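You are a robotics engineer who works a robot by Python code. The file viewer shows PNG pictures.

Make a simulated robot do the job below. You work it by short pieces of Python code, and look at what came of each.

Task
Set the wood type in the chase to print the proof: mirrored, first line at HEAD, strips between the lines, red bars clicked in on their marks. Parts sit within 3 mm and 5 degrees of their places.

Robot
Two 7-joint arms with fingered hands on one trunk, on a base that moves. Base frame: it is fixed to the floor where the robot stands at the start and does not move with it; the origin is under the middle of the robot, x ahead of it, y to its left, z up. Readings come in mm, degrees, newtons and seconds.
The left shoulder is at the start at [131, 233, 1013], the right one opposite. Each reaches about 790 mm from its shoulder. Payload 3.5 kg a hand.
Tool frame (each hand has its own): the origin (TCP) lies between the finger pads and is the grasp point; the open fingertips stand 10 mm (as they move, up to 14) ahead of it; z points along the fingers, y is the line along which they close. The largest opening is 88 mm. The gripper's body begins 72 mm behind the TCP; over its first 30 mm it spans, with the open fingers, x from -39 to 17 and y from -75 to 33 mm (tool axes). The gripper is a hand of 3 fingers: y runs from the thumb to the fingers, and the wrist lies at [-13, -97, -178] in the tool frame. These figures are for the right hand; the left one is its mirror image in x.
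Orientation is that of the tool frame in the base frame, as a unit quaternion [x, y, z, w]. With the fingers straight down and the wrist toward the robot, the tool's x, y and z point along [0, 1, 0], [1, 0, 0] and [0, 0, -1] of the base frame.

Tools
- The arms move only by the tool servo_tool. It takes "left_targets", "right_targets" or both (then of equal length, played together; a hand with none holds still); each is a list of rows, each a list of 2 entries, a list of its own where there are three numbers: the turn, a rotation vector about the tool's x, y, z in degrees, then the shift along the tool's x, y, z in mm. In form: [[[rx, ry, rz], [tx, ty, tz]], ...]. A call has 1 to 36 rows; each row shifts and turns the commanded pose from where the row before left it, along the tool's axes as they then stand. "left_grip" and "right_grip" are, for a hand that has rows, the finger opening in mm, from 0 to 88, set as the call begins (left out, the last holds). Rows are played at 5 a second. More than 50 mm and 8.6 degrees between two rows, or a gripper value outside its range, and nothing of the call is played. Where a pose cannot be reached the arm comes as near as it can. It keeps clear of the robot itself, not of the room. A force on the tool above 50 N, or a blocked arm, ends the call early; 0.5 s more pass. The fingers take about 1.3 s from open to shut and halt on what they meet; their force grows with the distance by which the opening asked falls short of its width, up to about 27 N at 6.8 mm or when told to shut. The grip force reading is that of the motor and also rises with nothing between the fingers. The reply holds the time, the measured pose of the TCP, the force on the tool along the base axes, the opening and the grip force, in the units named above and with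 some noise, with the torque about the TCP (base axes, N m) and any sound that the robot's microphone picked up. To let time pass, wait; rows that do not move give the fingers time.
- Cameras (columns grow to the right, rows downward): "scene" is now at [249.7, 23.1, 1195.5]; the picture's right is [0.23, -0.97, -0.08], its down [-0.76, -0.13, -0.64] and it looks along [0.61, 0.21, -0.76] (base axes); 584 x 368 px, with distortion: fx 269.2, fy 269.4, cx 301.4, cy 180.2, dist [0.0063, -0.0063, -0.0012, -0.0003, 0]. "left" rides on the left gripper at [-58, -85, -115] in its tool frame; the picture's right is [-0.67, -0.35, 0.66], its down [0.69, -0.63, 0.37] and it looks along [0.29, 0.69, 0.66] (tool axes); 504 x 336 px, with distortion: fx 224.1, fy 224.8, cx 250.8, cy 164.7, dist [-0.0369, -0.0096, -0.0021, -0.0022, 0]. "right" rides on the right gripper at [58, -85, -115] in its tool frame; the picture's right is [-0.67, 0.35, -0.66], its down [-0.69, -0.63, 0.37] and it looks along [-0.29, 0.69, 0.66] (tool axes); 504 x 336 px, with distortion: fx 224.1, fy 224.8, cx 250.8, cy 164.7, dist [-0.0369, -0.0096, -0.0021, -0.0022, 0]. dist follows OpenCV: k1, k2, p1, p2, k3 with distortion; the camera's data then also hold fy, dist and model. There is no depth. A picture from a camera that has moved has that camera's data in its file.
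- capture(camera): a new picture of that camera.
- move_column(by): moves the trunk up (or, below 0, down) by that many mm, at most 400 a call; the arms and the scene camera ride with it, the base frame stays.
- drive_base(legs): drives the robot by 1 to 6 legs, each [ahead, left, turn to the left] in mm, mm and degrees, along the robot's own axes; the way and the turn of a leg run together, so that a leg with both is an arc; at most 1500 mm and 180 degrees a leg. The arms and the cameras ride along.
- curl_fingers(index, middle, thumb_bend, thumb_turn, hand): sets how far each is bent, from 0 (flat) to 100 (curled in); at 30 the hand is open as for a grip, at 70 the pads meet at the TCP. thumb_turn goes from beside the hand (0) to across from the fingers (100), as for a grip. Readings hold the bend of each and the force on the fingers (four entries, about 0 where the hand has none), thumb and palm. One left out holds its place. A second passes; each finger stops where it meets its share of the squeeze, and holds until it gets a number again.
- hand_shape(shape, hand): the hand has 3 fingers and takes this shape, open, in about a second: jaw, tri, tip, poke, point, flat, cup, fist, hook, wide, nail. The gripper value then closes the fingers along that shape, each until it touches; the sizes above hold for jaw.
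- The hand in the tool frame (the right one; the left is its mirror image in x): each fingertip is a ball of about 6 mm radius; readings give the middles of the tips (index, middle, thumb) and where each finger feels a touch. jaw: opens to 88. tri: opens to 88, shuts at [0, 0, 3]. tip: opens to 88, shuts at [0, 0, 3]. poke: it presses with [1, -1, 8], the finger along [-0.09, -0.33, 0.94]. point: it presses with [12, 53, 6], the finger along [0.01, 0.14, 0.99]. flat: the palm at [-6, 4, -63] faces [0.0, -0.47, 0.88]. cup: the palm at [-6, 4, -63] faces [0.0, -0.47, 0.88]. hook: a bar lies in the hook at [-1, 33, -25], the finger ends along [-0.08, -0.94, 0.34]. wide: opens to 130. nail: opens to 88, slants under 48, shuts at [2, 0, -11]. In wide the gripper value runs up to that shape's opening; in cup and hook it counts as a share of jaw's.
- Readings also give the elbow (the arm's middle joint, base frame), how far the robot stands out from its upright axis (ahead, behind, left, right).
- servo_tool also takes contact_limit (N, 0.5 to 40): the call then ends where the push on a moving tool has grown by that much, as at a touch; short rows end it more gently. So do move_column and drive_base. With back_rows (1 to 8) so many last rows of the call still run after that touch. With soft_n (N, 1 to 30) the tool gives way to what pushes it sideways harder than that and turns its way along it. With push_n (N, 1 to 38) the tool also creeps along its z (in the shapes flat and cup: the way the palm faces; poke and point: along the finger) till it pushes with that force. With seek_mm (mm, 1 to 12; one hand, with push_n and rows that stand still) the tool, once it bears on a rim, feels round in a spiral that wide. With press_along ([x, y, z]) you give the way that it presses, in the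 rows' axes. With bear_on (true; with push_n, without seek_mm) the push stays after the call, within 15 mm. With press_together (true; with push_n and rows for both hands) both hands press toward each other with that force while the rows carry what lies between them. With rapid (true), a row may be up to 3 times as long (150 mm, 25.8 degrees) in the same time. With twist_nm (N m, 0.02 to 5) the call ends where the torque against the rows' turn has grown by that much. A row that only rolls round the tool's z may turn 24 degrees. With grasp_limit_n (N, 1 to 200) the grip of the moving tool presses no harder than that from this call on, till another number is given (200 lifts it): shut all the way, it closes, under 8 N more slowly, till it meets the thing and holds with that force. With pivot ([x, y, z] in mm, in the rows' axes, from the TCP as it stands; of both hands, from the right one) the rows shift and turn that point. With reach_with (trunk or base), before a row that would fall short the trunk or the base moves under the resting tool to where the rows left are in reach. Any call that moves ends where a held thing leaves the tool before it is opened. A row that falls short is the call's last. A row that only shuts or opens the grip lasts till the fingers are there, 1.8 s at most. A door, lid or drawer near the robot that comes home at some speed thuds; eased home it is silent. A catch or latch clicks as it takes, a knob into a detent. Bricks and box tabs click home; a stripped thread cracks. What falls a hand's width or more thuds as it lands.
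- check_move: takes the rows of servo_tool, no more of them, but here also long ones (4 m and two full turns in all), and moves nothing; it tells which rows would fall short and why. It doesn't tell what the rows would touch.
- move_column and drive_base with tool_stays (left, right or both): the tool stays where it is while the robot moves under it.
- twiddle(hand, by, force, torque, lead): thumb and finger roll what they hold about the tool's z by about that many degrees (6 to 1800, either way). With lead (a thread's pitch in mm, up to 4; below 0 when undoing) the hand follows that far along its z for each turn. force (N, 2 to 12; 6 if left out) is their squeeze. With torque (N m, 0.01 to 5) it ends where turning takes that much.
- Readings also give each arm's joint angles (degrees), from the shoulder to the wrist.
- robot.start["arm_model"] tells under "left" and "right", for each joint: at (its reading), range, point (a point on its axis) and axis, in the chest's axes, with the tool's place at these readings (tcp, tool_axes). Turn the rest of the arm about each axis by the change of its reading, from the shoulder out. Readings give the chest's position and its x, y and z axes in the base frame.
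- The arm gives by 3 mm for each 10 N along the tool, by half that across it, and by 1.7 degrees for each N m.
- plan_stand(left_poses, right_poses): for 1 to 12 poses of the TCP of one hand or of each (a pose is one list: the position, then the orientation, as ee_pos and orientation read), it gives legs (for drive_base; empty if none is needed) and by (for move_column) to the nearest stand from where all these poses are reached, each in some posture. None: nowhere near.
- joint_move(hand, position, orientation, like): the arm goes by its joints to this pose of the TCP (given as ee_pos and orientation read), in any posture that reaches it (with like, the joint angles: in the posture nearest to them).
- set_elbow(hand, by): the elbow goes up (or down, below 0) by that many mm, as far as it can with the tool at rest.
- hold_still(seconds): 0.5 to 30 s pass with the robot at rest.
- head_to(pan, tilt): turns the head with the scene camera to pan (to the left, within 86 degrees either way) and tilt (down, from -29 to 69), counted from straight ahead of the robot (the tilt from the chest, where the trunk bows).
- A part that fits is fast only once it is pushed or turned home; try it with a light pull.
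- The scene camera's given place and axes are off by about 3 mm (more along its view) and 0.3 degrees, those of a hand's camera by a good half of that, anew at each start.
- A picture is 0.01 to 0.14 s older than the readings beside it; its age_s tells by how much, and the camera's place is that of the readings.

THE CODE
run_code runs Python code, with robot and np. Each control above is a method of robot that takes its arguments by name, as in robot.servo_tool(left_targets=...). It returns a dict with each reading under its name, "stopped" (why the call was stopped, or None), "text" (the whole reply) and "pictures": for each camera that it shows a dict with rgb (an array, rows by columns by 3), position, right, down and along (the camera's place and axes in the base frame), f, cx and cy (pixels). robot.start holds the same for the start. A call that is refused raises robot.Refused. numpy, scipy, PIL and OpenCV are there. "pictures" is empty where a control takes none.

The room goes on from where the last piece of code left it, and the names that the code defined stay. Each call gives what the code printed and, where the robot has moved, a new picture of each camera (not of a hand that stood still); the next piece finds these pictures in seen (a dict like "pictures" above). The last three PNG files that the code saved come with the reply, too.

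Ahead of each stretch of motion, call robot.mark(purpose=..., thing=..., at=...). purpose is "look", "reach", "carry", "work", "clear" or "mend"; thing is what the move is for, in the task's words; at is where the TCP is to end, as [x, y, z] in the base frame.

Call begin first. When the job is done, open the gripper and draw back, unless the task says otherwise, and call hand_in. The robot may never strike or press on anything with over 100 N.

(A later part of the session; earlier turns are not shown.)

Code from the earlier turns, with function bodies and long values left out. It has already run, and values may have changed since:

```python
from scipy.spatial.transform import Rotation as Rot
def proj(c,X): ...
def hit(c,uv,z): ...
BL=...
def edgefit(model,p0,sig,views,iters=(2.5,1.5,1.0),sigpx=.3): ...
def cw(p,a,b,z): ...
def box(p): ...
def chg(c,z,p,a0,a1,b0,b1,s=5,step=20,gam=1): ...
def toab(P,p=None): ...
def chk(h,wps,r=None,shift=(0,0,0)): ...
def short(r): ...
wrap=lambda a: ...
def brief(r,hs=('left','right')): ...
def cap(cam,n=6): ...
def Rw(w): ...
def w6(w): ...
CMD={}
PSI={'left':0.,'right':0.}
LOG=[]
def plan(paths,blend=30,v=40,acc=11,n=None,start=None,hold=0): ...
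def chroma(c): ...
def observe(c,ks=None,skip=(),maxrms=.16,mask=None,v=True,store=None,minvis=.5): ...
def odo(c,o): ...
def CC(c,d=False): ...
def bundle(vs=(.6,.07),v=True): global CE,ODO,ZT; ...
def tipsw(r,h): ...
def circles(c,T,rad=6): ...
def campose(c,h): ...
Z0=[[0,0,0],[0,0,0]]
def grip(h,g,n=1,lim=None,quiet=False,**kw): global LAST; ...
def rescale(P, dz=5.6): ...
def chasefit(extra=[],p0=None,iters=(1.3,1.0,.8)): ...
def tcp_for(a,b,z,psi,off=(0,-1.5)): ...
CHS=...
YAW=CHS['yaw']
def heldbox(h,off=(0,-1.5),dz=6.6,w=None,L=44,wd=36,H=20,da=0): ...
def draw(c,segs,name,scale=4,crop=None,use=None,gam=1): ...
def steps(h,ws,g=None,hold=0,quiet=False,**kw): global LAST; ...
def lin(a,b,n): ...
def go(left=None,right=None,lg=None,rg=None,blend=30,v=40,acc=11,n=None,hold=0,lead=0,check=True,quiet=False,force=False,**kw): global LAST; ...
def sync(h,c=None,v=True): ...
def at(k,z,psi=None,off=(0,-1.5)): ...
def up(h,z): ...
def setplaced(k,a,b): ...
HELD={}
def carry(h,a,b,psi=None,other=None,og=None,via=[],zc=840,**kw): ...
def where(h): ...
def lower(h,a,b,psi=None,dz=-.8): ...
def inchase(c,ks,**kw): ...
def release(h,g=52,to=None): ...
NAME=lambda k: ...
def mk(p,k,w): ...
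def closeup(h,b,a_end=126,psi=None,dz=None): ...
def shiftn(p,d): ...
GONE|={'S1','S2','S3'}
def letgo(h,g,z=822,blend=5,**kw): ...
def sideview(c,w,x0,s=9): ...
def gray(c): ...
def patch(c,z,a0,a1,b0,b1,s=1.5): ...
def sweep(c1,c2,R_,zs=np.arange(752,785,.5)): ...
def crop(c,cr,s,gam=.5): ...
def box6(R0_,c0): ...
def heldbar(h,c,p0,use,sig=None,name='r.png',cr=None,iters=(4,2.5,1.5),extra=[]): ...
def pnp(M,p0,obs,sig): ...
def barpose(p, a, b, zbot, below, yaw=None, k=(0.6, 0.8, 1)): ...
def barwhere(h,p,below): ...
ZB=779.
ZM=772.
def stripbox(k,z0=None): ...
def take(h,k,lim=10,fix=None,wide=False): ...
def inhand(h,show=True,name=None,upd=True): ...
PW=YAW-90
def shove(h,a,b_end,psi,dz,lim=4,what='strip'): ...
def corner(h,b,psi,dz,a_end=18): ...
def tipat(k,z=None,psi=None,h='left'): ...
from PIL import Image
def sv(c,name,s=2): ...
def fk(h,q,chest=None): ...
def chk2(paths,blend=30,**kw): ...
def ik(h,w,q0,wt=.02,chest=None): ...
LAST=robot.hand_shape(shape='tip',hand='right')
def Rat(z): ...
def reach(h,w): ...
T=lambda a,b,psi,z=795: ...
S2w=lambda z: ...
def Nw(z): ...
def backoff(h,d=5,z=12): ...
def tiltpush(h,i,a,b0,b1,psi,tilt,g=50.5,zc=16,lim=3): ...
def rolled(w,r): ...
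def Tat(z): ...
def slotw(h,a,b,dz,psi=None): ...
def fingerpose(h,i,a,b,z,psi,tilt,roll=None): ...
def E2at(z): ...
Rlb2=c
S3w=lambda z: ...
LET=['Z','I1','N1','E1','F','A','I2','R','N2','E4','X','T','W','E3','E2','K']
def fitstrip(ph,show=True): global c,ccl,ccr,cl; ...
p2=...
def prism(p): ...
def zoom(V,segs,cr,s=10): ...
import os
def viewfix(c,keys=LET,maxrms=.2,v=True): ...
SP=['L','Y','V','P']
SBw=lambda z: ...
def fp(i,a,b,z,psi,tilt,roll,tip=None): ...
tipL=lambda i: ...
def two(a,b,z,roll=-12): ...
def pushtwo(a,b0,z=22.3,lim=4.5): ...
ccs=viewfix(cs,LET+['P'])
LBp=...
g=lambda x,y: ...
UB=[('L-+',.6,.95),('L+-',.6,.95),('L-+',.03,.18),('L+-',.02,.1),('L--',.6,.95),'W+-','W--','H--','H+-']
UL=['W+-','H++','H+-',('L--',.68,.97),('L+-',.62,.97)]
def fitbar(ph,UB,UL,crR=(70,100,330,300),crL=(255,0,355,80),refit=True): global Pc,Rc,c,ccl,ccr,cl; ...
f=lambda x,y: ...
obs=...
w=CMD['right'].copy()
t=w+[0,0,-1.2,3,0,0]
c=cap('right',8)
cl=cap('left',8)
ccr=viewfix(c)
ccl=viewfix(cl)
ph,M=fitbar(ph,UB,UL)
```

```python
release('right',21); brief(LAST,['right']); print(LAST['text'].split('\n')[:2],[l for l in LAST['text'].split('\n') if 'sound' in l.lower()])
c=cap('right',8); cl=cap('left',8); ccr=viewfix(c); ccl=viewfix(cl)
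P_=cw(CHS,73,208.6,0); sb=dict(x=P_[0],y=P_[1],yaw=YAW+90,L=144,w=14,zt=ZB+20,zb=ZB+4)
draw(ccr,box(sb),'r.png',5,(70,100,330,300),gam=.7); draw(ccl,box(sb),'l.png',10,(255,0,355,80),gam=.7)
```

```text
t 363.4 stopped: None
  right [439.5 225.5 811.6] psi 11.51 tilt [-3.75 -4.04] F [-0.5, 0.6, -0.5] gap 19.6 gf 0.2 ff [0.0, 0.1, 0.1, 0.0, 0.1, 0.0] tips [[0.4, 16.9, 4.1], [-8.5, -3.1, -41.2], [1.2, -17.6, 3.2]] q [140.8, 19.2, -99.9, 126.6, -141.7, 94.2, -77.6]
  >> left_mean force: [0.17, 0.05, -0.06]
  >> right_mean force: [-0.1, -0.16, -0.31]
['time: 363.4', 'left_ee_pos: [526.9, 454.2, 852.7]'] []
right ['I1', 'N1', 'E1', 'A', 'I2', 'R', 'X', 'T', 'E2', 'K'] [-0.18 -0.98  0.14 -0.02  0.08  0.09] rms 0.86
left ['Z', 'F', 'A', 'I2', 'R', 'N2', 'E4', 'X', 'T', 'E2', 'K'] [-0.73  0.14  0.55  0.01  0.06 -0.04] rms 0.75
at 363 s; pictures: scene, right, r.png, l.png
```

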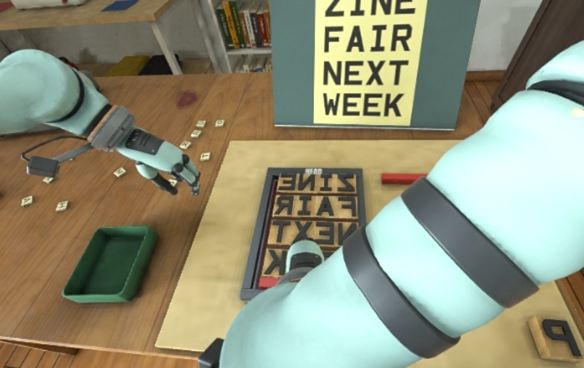

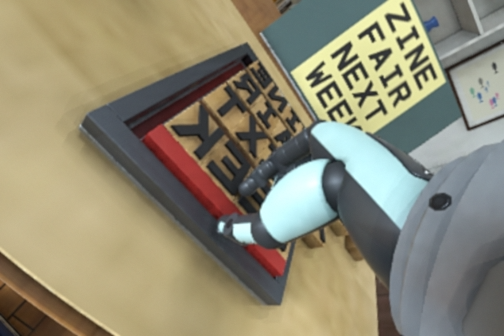

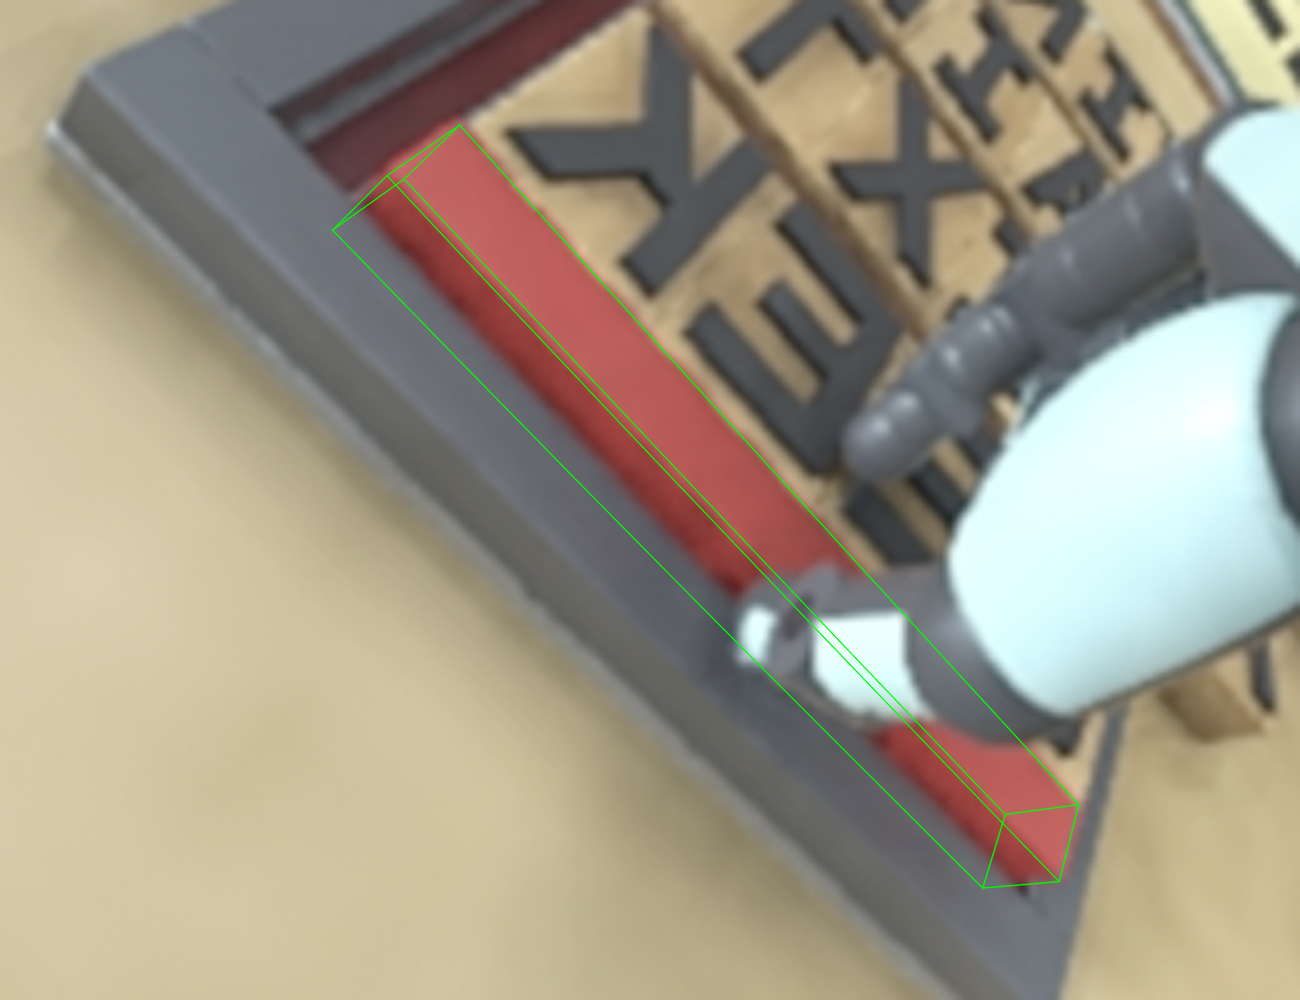

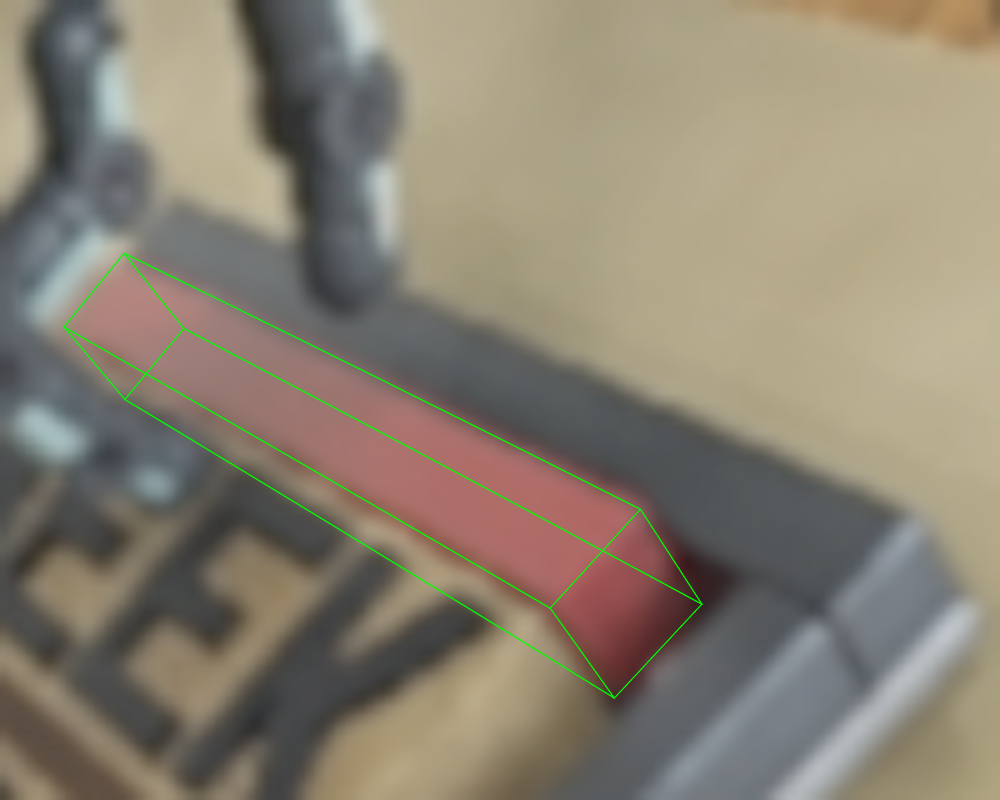

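```python
def fitin(p,views,sig=None):
    p,rep=edgefit(box,p,sig or dict(x=2,y=2,yaw=1,L=1,w=.3,zt=3,zb=.01),views,iters=(2,1.5,1.2),sigpx=.4)
    u=np.array([np.cos(np.radians(p['yaw'])),np.sin(np.radians(p['yaw']))]); o=np.array([p['x'],p['y']])
    print('ends',toab(o-u*p['L']/2).round(1),toab(o+u*p['L']/2).round(1),'L,w',round(p['L'],1),round(p['w'],1),'top over bed',round(p['zt']-ZB,2),rep); return p
sb=fitin(sb,[(ccr,[('mT',.55,.97),('mT',.02,.12),('pT',.55,.97),'eT','sT']),(ccl,[('pT',.5,.97),('mT',.6,.97),'eT'])])
draw(ccr,box(sb),'r.png',8,(125,110,200,170),gam=.7); draw(ccr,box(sb),'s.png',8,(230,230,305,290),gam=.7)
```

```text
ends [ -0.2 208.5] [145.9 207.8] L,w 146.0 14.1 top over bed 19.92 ['0:mT n16 +0.02/0.32', '0:mT n2 +0.61/0.55', '0:pT n16 -0.04/0.21', '0:eT n2 +0.02/0.04', '0:sT n2 +0.13/0.21', '1:pT n6 +0.31/0.32', '1:mT n5 -0.40/0.14', '1:eT n2 -0.30/0.20']
at 363 s; pictures: r.png, s.png
```

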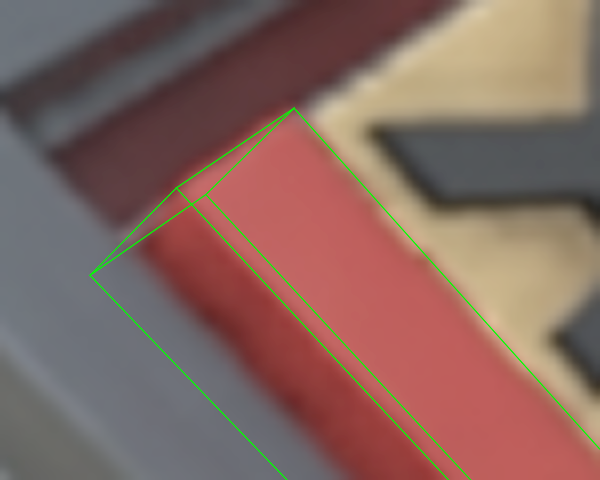

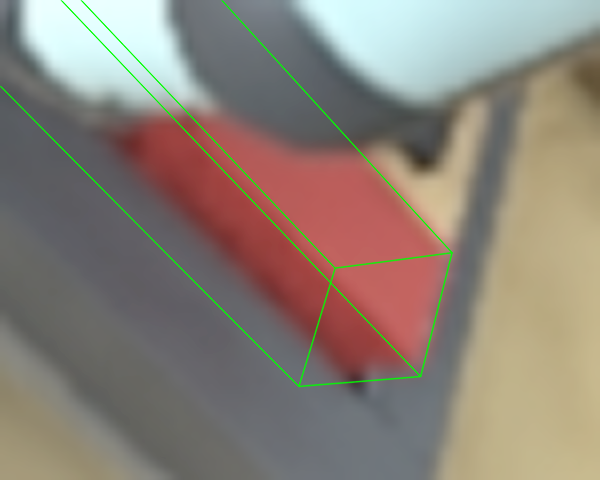

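```python
t=(*cw(CHS,72.5,209.8,ZB+20+9.8),YAW,0,0); mk('work','SB',t)
w=CMD['right'].copy()
steps('right',[w+(w6(t)-w)*np.array([f,f,0,f,f,f]) for f in(.3,.7,1)]+[t],g=0,grasp_limit_n=12)
LAST=robot.servo_tool(right_targets=[Z0]*8,push_n=20); print(LAST['text'])
```

```text
t 364.7 stopped: None
  right [437.8 227.6 809.6] psi 8.67 tilt [-0.31 -0.19] F [-1.3, 0.7, 3.6] gap 0.3 gf 5.0 ff [5.9, 0.0, 0.0, 0.0, 8.5, 0.0] tips [[2.9, 5.2, 4.3], [-8.3, -3.6, -42.6], [-0.9, -4.3, 2.4]] q [137.7, 21.6, -98.3, 126.5, -140.3, 92.6, -76.1]
  >> right_touch: [[2.7, 4.8, 7.8], -, [1.9, -6.1, 7.9]]
  >> heard: snap
time: 366.4
left_ee_pos: [526.1, 454.0, 853.0]
left_orientation: [0.997, 0.074, 0.002, -0.003]
left_ft_force: [0.2, 0.6, 0.6]
left_mean force: [0.11, 0.02, -0.1]
left_torque: [0.01, 0.02, 0.04]
left_finger_gap: 22.7
left_grasp_force: 0.0
left_shape: tip
left_bend: [58.0, 93.0, 60.0, 100.0]
left_finger forces: [0.1, 0.1, 0.0, 0.0, 0.0, 0.1]
left_fingertips: [[0.0, 18.0, 2.3], [6.6, -3.9, -39.3], [0.1, -19.1, 3.5]]
left_joint angles: [111.4, 105.3, -97.3, 114.3, 154.2, -67.2, -46.7]
left_elbow: [265.7, 666.8, 1089.6]
right_ee_pos: [437.6, 228.1, 809.5]
right_orientation: [0.653, 0.758, 0.004, 0.0]
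right_ft_force: [-0.8, -1.5, 21.1]
right_mean force: [-0.36, -1.3, 18.46]
right_torque: [0.04, 0.0, 0.0]
right_finger_gap: 0.3
right_grasp_force: 5.0
right_shape: tip
right_bend: [70.0, 96.0, 70.0, 100.0]
right_finger forces: [15.7, 0.0, 0.0, 0.0, 13.0, 0.1]
right_fingertips: [[2.1, 3.6, 3.0], [-8.3, -3.3, -44.0], [-0.8, -5.1, 2.7]]
right_touch: [[3.9, 4.8, 8.8], -, [0.7, -5.4, 7.8]]
right_joint angles: [137.4, 21.9, -98.3, 126.4, -140.4, 92.2, -75.9]
right_elbow: [454.8, -11.5, 1148.9]
right joints allow a turn about the tool's z of: [30.0, -80.0]
trunk travel left (down, up): [-96.0, 359.0]
robot x, y, heading: [63.9, 151.0, -0.2]
stands out: [517.0, 256.0, 590.0, 298.0]
chest position: [134.3, 151.3, 1003.7]
chest axes: [[0.9425, -0.0024, -0.3341], [0.0021, 1.0, -0.0011], [0.3341, 0.0003, 0.9425]]
head pan, tilt: [14.3, 31.5]
at 366 s; pictures: scene, right
```

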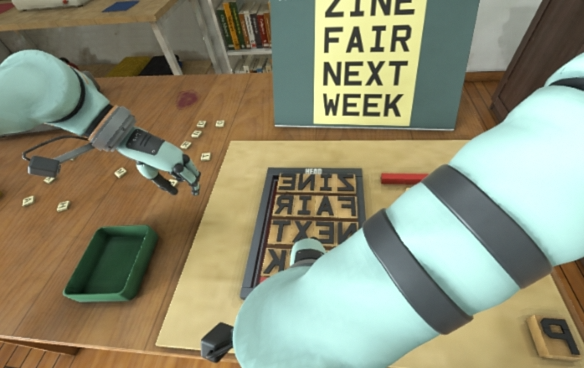

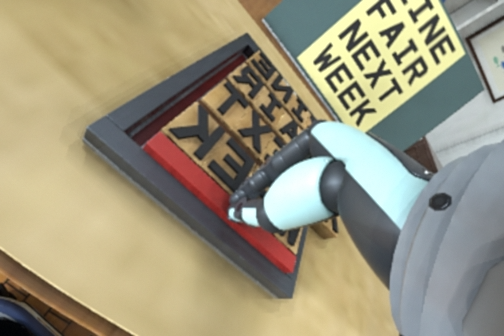

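```python
sync('right'); BL['LB']=[LBp['x'],LBp['y'],LBp['yaw']-90]; GONE.add('LB')
LBw=lambda z:at('LB',z,None,off=(0,-1.2))
for psi in(YAW+90,PW):
    t=tcp_for(152,108.5,812,psi)
    print(psi,reach('right',t)); print('   ',short(chk('right',[up('right',840),LBw(840),LBw(791),LBw(845),(t[0],t[1],845,psi),t,(t[0],t[1],t[2],psi+7*np.sign(psi))])))
print(reach('left',LBw(791)),reach('left',tcp_for(152,108.5,812,PW)))
```

```text
sync right [437.77 228.18 809.93   8.73  -0.31   0.2 ] cam-ee [0.34 0.17 0.85] meas-cmd [ 0.75  1.93  1.13  0.28 -0.31  0.2 ]
98.45018866570955 q[146, 14, -128, 84, -155, -30, -71] err 0.0 margin 9(j5) elbow [434, 30, 1162]
    right hand would fall short: row 5, 6, 7 (row 5: joint 7 at its end (1 is at the shoulder); short by 99.0 mm and 28.0 degrees; another posture of the arm reaches the last pose)
-81.54981133429045 q[127, -18, -92, 31, -146, 151, -91] err 0.0 margin 5(j2) elbow [390, 149, 1024]
    right hand would fall short: row 5, 6, 7 (row 5: the arm would meet the robot's body; short by 77.0 mm and 21.0 degrees; no clear posture reaches the last pose from here; it does with the base 71.0 mm ahead and 71.0 to the left; it does with the tool turned by [30.0, 1.0, 0.0] degrees about the base axes)
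q[108, 12, -77, 65, 82, -100, 118] err 0.0 margin 35(j2) elbow [484, 298, 991] q[48, 45, -6, 121, 124, -120, 16] err 0.0 margin 23(j4) elbow [353, 569, 817]
at 366 s; pictures: scene
```

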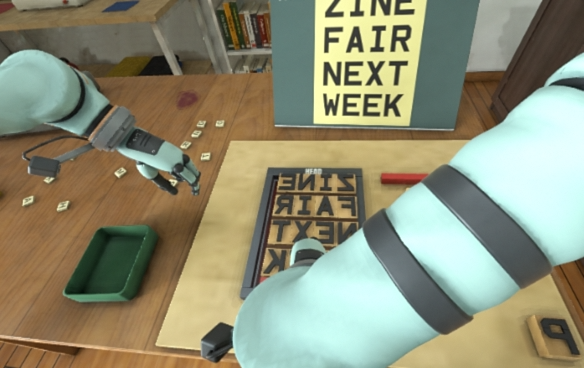

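```python
print(hit(CC(Rlb2),np.array([[205,110],[222,97],[150,45]],float),0).round(0), hit(ccs,np.array([[492,112],[584,200]],float),0).round(0))
rest=(535,-235,875,-55)
P=dict(right=[up('right',845),(500,40,860,-20),rest],left=[(560,400,856,-60),(640,200,850,-10),LBw(846),LBw(820)])
print(chk2(P,blend=30)); print(reach('right',rest))
rows=plan(P,30)
for h in('left','right'):
    p=CMD[h][:3].copy(); R=Rw(CMD[h]); out=[]
    for r_,t_ in rows[h+'_targets']: p=p+R@np.array(t_); R=R@Rot.from_rotvec(np.radians(r_)).as_matrix(); out.append(np.r_[p,p+R@np.array([0,-97,-178])].round(0).astype(int).tolist())
    print(h,out[::2])
```

```text
[[  747.  -940.     0.]
 [  754. -1146.     0.]
 [ 1200.  -937.     0.]] [[1970. -599.    0.]
 [1325. -886.    0.]]
(18, ['every row is in reach'])
q[121, 104, -99, 132, -148, 110, -107] err 0.0 margin 12(j4) elbow [267, -361, 1101]
left [[529, 451, 853, 511, 545, 1032], [543, 427, 854, 511, 518, 1033], [566, 385, 855, 512, 466, 1033], [588, 329, 854, 517, 394, 1032], [611, 272, 852, 526, 318, 1030], [634, 214, 850, 540, 237, 1028], [654, 141, 849, 557, 147, 1027], [671, 67, 847, 574, 60, 1025], [680, 30, 829, 584, 16, 1007]]
right [[438, 228, 817, 341, 213, 995], [444, 209, 846, 348, 199, 1024], [465, 146, 852, 368, 152, 1030], [487, 81, 857, 392, 104, 1035], [503, 14, 861, 414, 53, 1039], [512, -54, 865, 430, -2, 1043], [521, -122, 869, 447, -59, 1047], [529, -188, 872, 465, -115, 1050], [534, -228, 875, 477, -149, 1053]]
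at 366 s; pictures: scene
```

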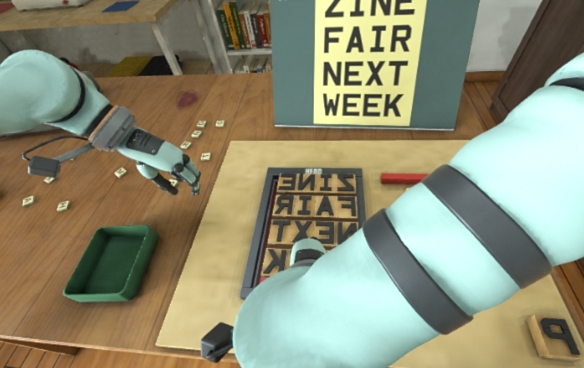

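```python
mk('reach','LB',LBw(791))
go(**P,blend=30); sync('left'); sync('right'); print(LAST['left_elbow'])
cl=cap('left',8); ccl=viewfix(cl,SP+['Z']); cs=cap('scene',8); ccs=viewfix(cs,LET+SP)
print({k:np.round(proj(ccl,np.array(v)),0).tolist() for k,v in box(LBp).items() if k[0] in 'pm'})
draw(ccl,{**box(LBp),**circles(ccl,tipsw(LAST,'left')[[0,2]])},'l.png',4,(160,60,450,336),gam=.7)
Image.fromarray(chg(ccs,ZB+20,CHS,-20,180,90,240,5,gam=.8)).save('s.png')
```

```text
t 371.1 stopped: None
  left [678.3  28.9 819.9] psi 7.87 tilt [ 0.17 -0.15] F [-0.2, 0.3, 0.9] gap 22.7 gf 0.0 ff [0.0, 0.1, 0.0, 0.0, 0.0, 0.0] tips [[0.0, 18.0, 2.3], [6.6, -3.9, -39.3], [0.1, -19.1, 3.5]] q [127.6, 13.9, -101.2, 67.8, 100.9, -82.0, 118.7]
  right [ 533.8 -236.5  870.9] psi -55.20 tilt [-0.26 -0.32] F [0.0, 0.8, -0.2] gap 0.3 gf 11.7 ff [0.1, 0.0, 0.0, 0.0, 0.0, 0.0] tips [[2.7, 1.7, 3.2], [-6.5, -2.1, -49.7], [-4.2, -1.6, 2.2]] q [145.6, 103.2, -126.7, 133.2, -147.6, 106.9, -103.3]
  >> heard: pop
   rows 18
sync left [677.78  28.27 820.     7.99   0.26  -0.12] cam-ee [-1.04 -1.26  0.19] meas-cmd [-1.8  -1.51 -0.    0.03  0.26 -0.12]
sync right [ 533.72 -236.27  870.98  -55.19   -0.1    -0.51] cam-ee [-0.15  0.46  0.17] meas-cmd [-1.28 -1.27 -4.02 -0.19 -0.1  -0.51]
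[470.3, 286.2, 1083.3]
left ['Y'] [-1.06  0.38  0.11 -0.01 -0.02  0.01] rms 0.19
scene ['Z', 'I1', 'N1', 'E1', 'F', 'A', 'I2', 'R', 'N2', 'E4', 'X', 'T', 'W', 'E3', 'E2', 'K', 'L', 'Y', 'V', 'P'] [-0.24 -0.27 -0.2  -0.03  0.04  0.05] rms 1.01
{'pT': [[406.0, 116.0], [198.0, 294.0]], 'mT': [[389.0, 106.0], [195.0, 280.0]], 'pB': [[409.0, 127.0], [211.0, 294.0]], 'mB': [[394.0, 117.0], [208.0, 280.0]]}
at 384 s; pictures: scene, right, left, l.png, s.png
```

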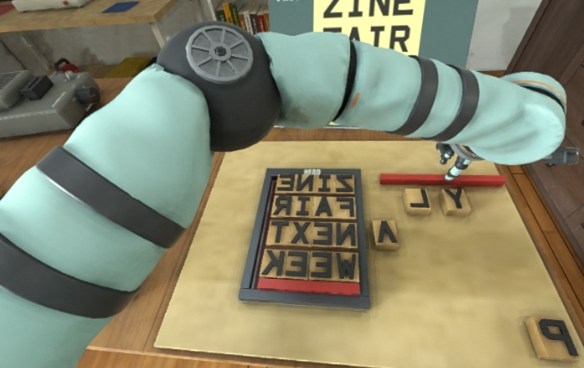

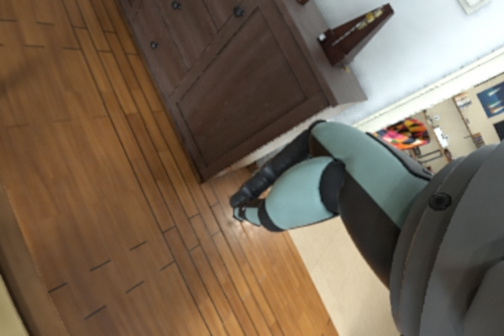

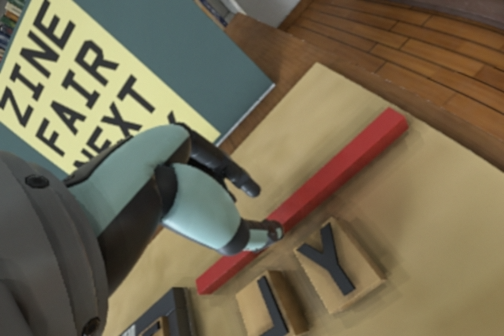

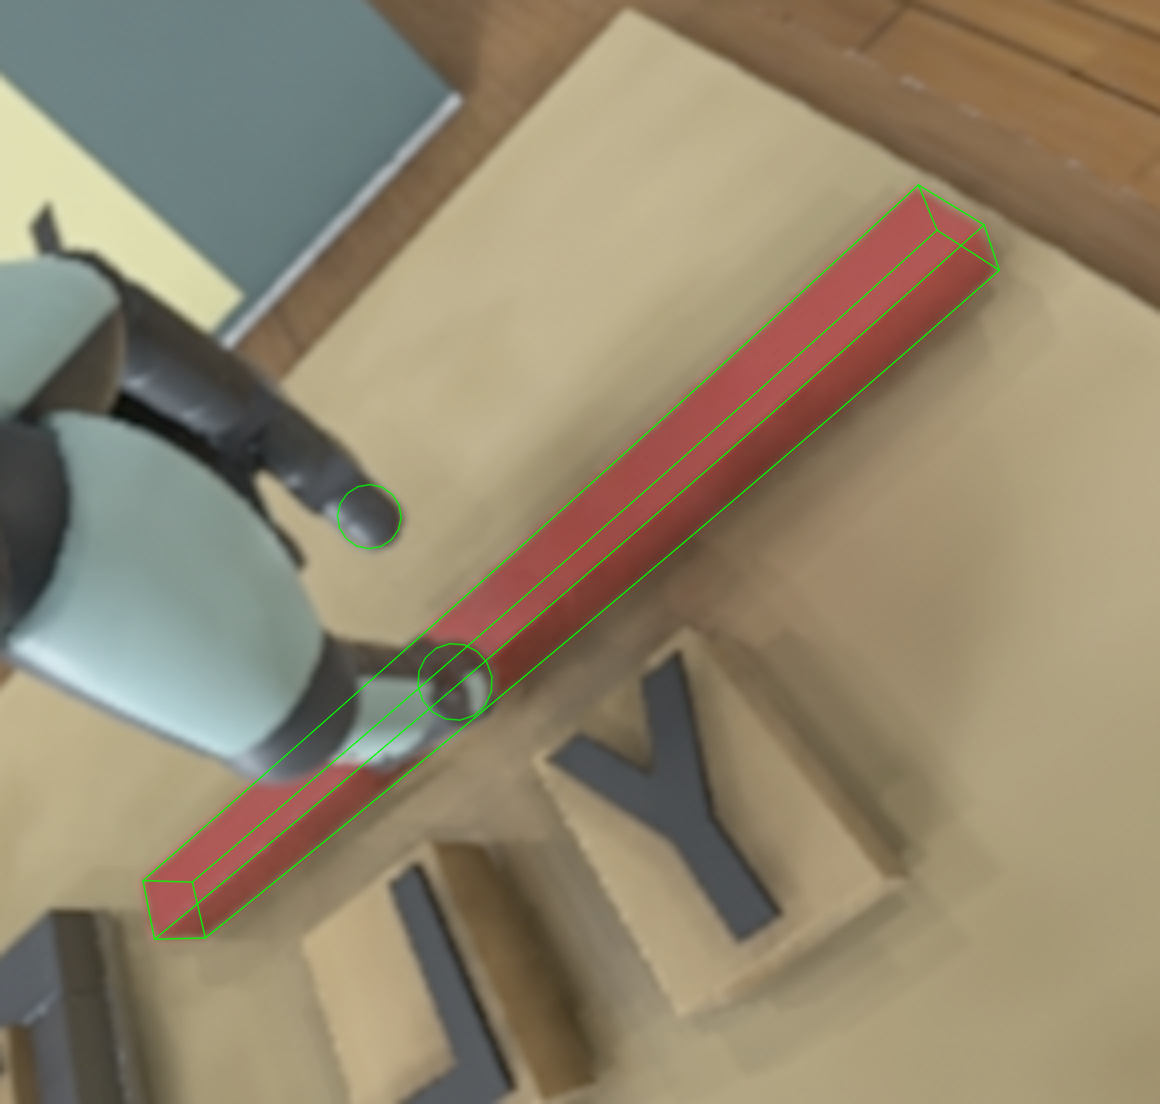

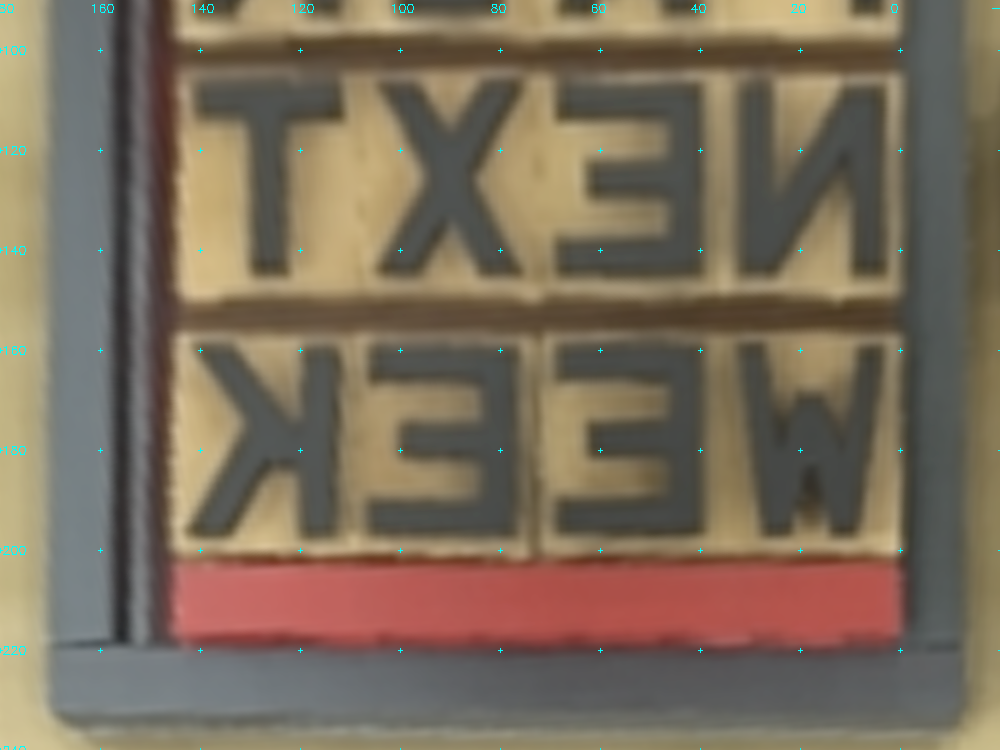

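```python
for cmd,r in LOG[-3:]: print(r['time'],list(r['pictures'].keys()),[l for l in r['text'].split('\n') if 'heard' in l])
print(LAST['text'][:200]); print([k for k in LAST if 'heard' in k or 'sound' in k],LAST.get('heard'))
import glob; fs=sorted(glob.glob('**/*.png',recursive=True),key=os.path.getmtime); print(fs[-14:])
s={}; observe(cs,LET,store=s,v=False); print({k:(toab(v).round(1).tolist(),round(float(wrap(v[2]-YAW)),1)) for k,v in s.items()})
sb2=fitin(sb,[(ccs,['pT','mT','eT','sT'])],dict(x=2,y=2,yaw=1,L=.5,w=.3,zt=.01,zb=.01))
draw(ccs,{},'s.png',10,(240,255,380,315),gam=.7)
```

```text
363.4 [] []
364.7 [] ['heard: snap']
371.1 [] ['heard: pop']
time: 371.1
left_ee_pos: [678.3, 28.9, 819.9]
left_orientation: [0.657, 0.754, -0.002, 0.0]
left_ft_force: [-0.2, 0.3, 0.9]
left_torque: [0.01, -0.01, 0.03]
left_finger_gap: 22.7
left_grasp_force: 0.0
['heard'] pop
['pics/1402_right.png', 'pics/488_right.png', 'pics/1208_right.png', 'pics/930_scene.png', 'pics/1624_left.png', 'pics/389_scene.png', 'pics/1487_left.png', 'pics/1688_right.png', 'pics/933_scene.png', 'pics/1469_left.png', 'pics/671_scene.png', 'r.png', 'l.png', 's.png']
{'Z': ([18.1, 22.7], -0.2), 'I1': ([54.3, 23.2], 0.3), 'N1': ([90.5, 22.9], -0.7), 'E1': ([126.6, 22.4], 0.2), 'F': ([18.0, 74.7], 0.5), 'A': ([53.9, 74.7], 0.4), 'I2': ([89.8, 74.3], 0.6), 'R': ([126.0, 74.6], -0.7), 'N2': ([17.5, 126.6], -0.4), 'E4': ([54.0, 126.7], -0.1), 'X': ([89.5, 126.5], 0.2), 'T': ([125.6, 126.5], 0.3), 'W': ([17.6, 178.5], -0.2), 'E3': ([54.0, 178.4], -0.5), 'E2': ([91.1, 178.8], -0.5), 'K': ([126.8, 179.0], -1.1)}
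ends [ -0.4 210.1] [145.5 208.6] L,w 145.9 16.8 top over bed 19.92 ['0:pT n16 +0.13/0.50', '0:mT n16 -0.04/0.35', '0:eT n2 +0.08/0.04', '0:sT n2 -0.13/0.31']
at 384 s; pictures: s.png
```

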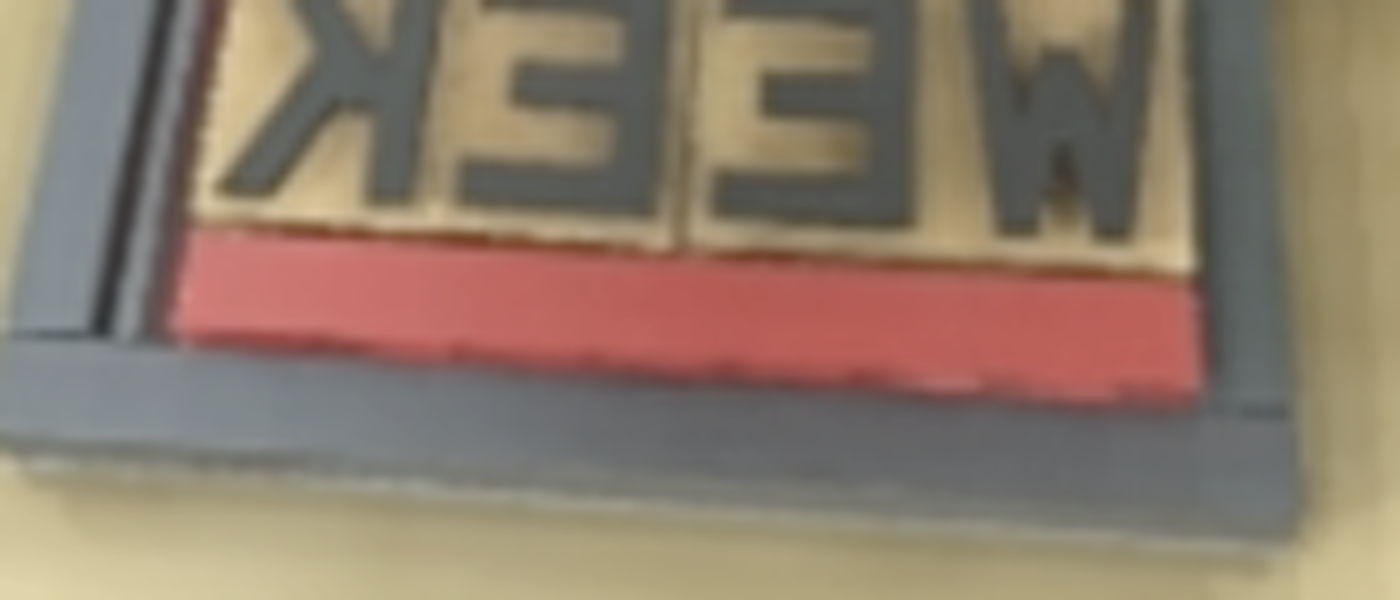

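```python
setplaced('E2',91.1,178.8); setplaced('K',126.8,178.9)
ULB=[('mT',.03,.4),('pT',.03,.42),('pB',.03,.42),('pB',.72,.97),('mT',.8,.97),'sT','eT','v-11','eB']
LBp,rep=edgefit(box,LBp,dict(x=2,y=2,yaw=1,L=1.5,w=.3,zt=1,zb=1),[(ccl,ULB),(ccs,[('mT',.6,.97),('pB',.03,.97),'eT'])],iters=(2,1.5,1.2),sigpx=.4)
print({k:round(float(v),2) for k,v in LBp.items()},rep); BL['LB']=[LBp['x'],LBp['y'],LBp['yaw']-90]
Pc,Rc=campose(cl,'left'); Pc=Pc+ccl['position']-CC(cl)['position']; print(Pc.round(1),CMD['left'].round(1)); CMD['left'][:3]=(CMD['left'][:3]+Pc)/2
t=LBw(803)
rows=plan(dict(left=[t]),v=10,acc=4); LAST=robot.servo_tool(**rows,right_targets=[Z0]*len(rows['left_targets']),left_grip=20.5,right_grip=60); CMD['left']=w6(t); PSI['left']=t[3]; brief(LAST); sync('left')
cl=cap('left',6); ccl=CC(cl); Pc,Rc=campose(cl,'left')
p,rep=edgefit(box,LBp,dict(x=2,y=2,yaw=1,L=.05,w=.05,zt=.1,zb=.1),[(ccl,ULB)],iters=(3,1.5,1.2),sigpx=.4)
print(rep,'bar in tool',(np.array([p['x']-Pc[0],p['y']-Pc[1],0])@Rc).round(2),Pc.round(1),p['yaw'])
draw(ccl,{**box(p),**circles(ccl,Pc+np.array(LAST['left_fingertips'])[[0,2]]@Rc.T)},'l.png',4,(160,60,450,336),gam=.7)
```

```text
{'x': 679.11, 'y': 30.14, 'yaw': 97.89, 'L': 216.24, 'w': 13.77, 'zt': 791.51, 'zb': 776.49} ['0:mT n16 -0.01/0.10', '0:pT n16 +0.08/0.15', '0:pB n16 -0.11/0.15', '0:pB n10 -0.10/0.09', '0:mT n6 +0.20/0.32', '0:sT n3 +0.13/0.05', '0:eT n2 -0.29/0.30', '0:v-11 n2 +0.29/0.10', '0:eB n1 +1.13/0.00', '1:mT n8 -0.20/0.09', '1:pB n16 +0.25/0.35', '1:eT n2 -0.34/0.65']
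[677.2  28.7 820.6] [677.8  28.3 820.    8.    0.3  -0.1]
t 387.0 stopped: None
  left [681.   31.3 802.1] psi 8.03 tilt [-0.25  0.06] F [-0.6, 0.6, -0.4] gap 22.8 gf 0.1 ff [0.0, 0.0, 0.0, 0.1, 0.0, 0.0] tips [[0.2, 16.2, 2.6], [8.3, -2.9, -39.5], [0.2, -16.5, 1.8]] q [125.8, 13.3, -102.2, 67.3, 98.6, -80.7, 119.3]
  right [ 533.9 -236.5  870.7] psi -55.20 tilt [-0.26 -0.32] F [0.3, -0.2, -0.1] gap 62.7 gf 0.1 ff [0.0, 0.1, 0.0, 0.0, 0.0, 0.0] tips [[0.0, 35.1, 4.7], [-6.7, -3.0, -40.3], [-0.3, -37.5, 2.7]] q [145.6, 103.2, -126.7, 133.2, -147.6, 106.9, -103.3]
sync left [681.02  30.99 802.14   8.02  -0.17   0.02] cam-ee [ 0.04 -0.62  0.07] meas-cmd [ 0.72  0.69 -0.86  0.13 -0.17  0.02]
['0:mT n16 +0.00/0.13', '0:pT n16 +0.06/0.19', '0:pB n16 -0.11/0.19', '0:pB n10 -0.01/0.06', '0:mT n6 +0.00/0.09', '0:sT n3 -0.02/0.09', '0:eT n2 +0.05/0.35', '0:v-11 n2 +0.07/0.05'] bar in tool [-0.69 -1.93 -0.01] [681.   30.7 802.2] 97.90578256652553
at 387 s; pictures: scene, right, left, l.png
```

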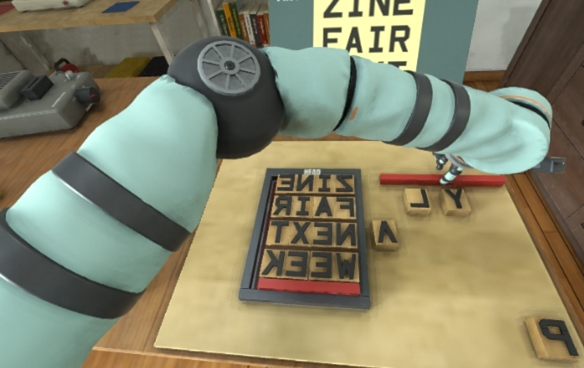

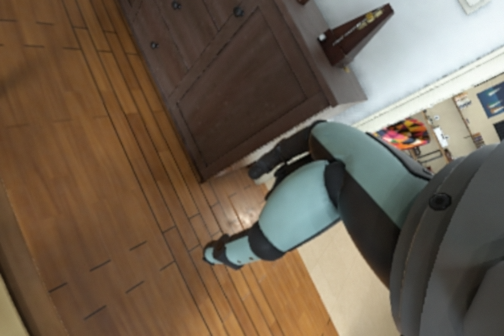

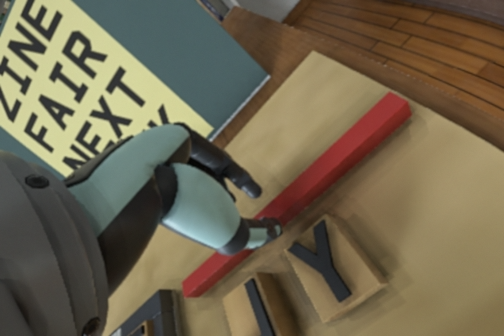

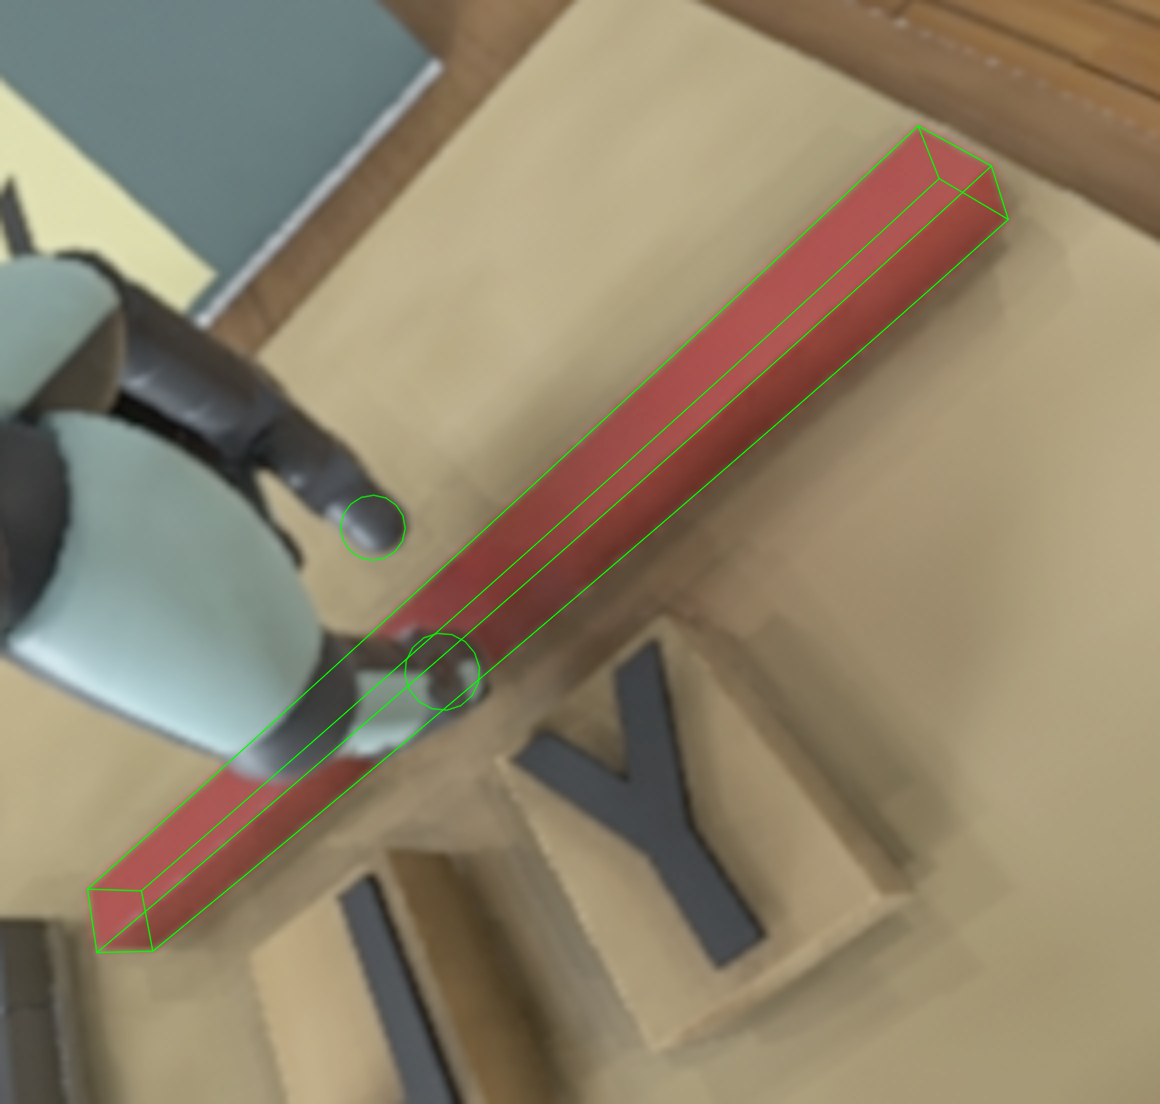

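```python
w=CMD['left']; R=Rw(w); t=w[:3]+R[:,0]*(-.7)+R[:,1]*(-1.0)
r=go(left=[(t[0],t[1],790.6,p['yaw']-90)],v=6,acc=3,check=False,contact_limit=3); m=sync('left'); assert not r['stopped']
cl=cap('left',6); ccl=CC(cl); Pc,Rc=campose(cl,'left')
p,rep=edgefit(box,p,dict(x=2,y=2,yaw=1,L=.05,w=.05,zt=.1,zb=.1),[(ccl,ULB)],iters=(3,1.5,1.2),sigpx=.4)
off=np.array([p['x']-Pc[0],p['y']-Pc[1],0])@Rc; print('bar in tool',off.round(2),Pc.round(1),p['yaw'])
assert abs(off[0])<1.6 and -2.6<off[1]<1 and m[2]<792
r=grip('left',0,lim=12); m=sync('left'); HELD['left']=dict(k='LB',off=(0,-1),hz=m[2]-ZM)
cl=cap('left',6); ccl=CC(cl); Pc,Rc=campose(cl,'left')
p2,rep=edgefit(box,p,dict(x=2,y=2,yaw=4,L=.05,w=.05,zt=.1,zb=.1),[(ccl,ULB)],iters=(6,3,1.5,1.2),sigpx=.4)
print('bar in tool',(np.array([p2['x']-Pc[0],p2['y']-Pc[1],0])@Rc).round(2),p2['yaw'],rep)
draw(ccl,box(p2),'l.png',4,(160,60,450,336),gam=.7)
```

```text
t 388.0 stopped: None
  left [681.3  29.6 792.3] psi 7.87 tilt [-0.25  0.06] F [-0.2, -1.0, -0.1] gap 22.8 gf 0.2 ff [0.0, 0.0, 0.0, 0.0, 0.1, 0.1] tips [[0.2, 16.2, 2.6], [8.3, -2.9, -39.5], [0.2, -16.5, 1.8]] q [124.7, 12.5, -102.6, 66.8, 97.4, -80.0, 119.6]
   rows 3
sync left [681.37  29.4  792.08   7.9   -0.21   0.05] cam-ee [ 0.14 -0.39 -0.44] meas-cmd [ 1.24 -0.75  1.48 -0.   -0.21  0.05]
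bar in tool [-0.16 -1.11 -0.  ] [681.4  29.2 791.9] 97.82597264318599
Traceback (most recent call last):
  File "code167", line 6, in <module>
    assert abs(off[0])<1.6 and -2.6<off[1]<1 and m[2]<792
           ^^^^^^^^^^^^^^^^^^^^^^^^^^^^^^^^^^^^^^^^^^^^^^
AssertionError
at 388 s; pictures: scene, left
```

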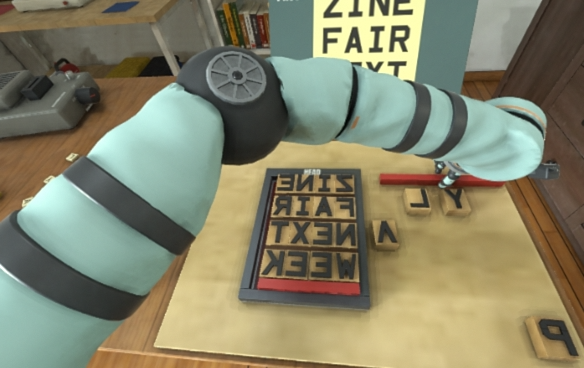

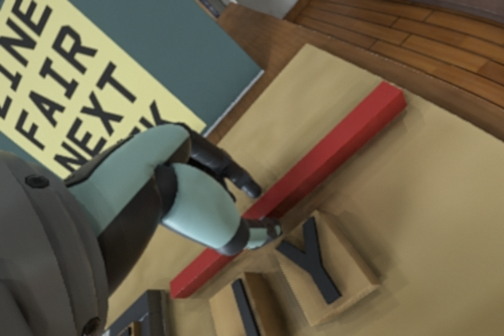

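```python
import inspect
cl=cap('left'); cs=cap('scene'); sv(cl,'l.png',2); sv(cs,'s.png',2)
print(LBp if 'LBp' in globals() else None, p)
```

```text
{'x': np.float64(679.1105108817267), 'y': np.float64(30.13684826741286), 'yaw': np.float64(97.89442086006038), 'L': np.float64(216.23934516159395), 'w': np.float64(13.766360419542792), 'zt': np.float64(791.510570451029), 'zb': np.float64(776.486917014134)} {'x': np.float64(680.3678919456621), 'y': np.float64(28.898766056801417), 'yaw': np.float64(97.82597264318599), 'L': np.float64(216.23967343928314), 'w': np.float64(13.790176664741798), 'zt': np.float64(791.2467999354978), 'zb': np.float64(776.5833229193955)}
at 388 s; pictures: l.png, s.png
```

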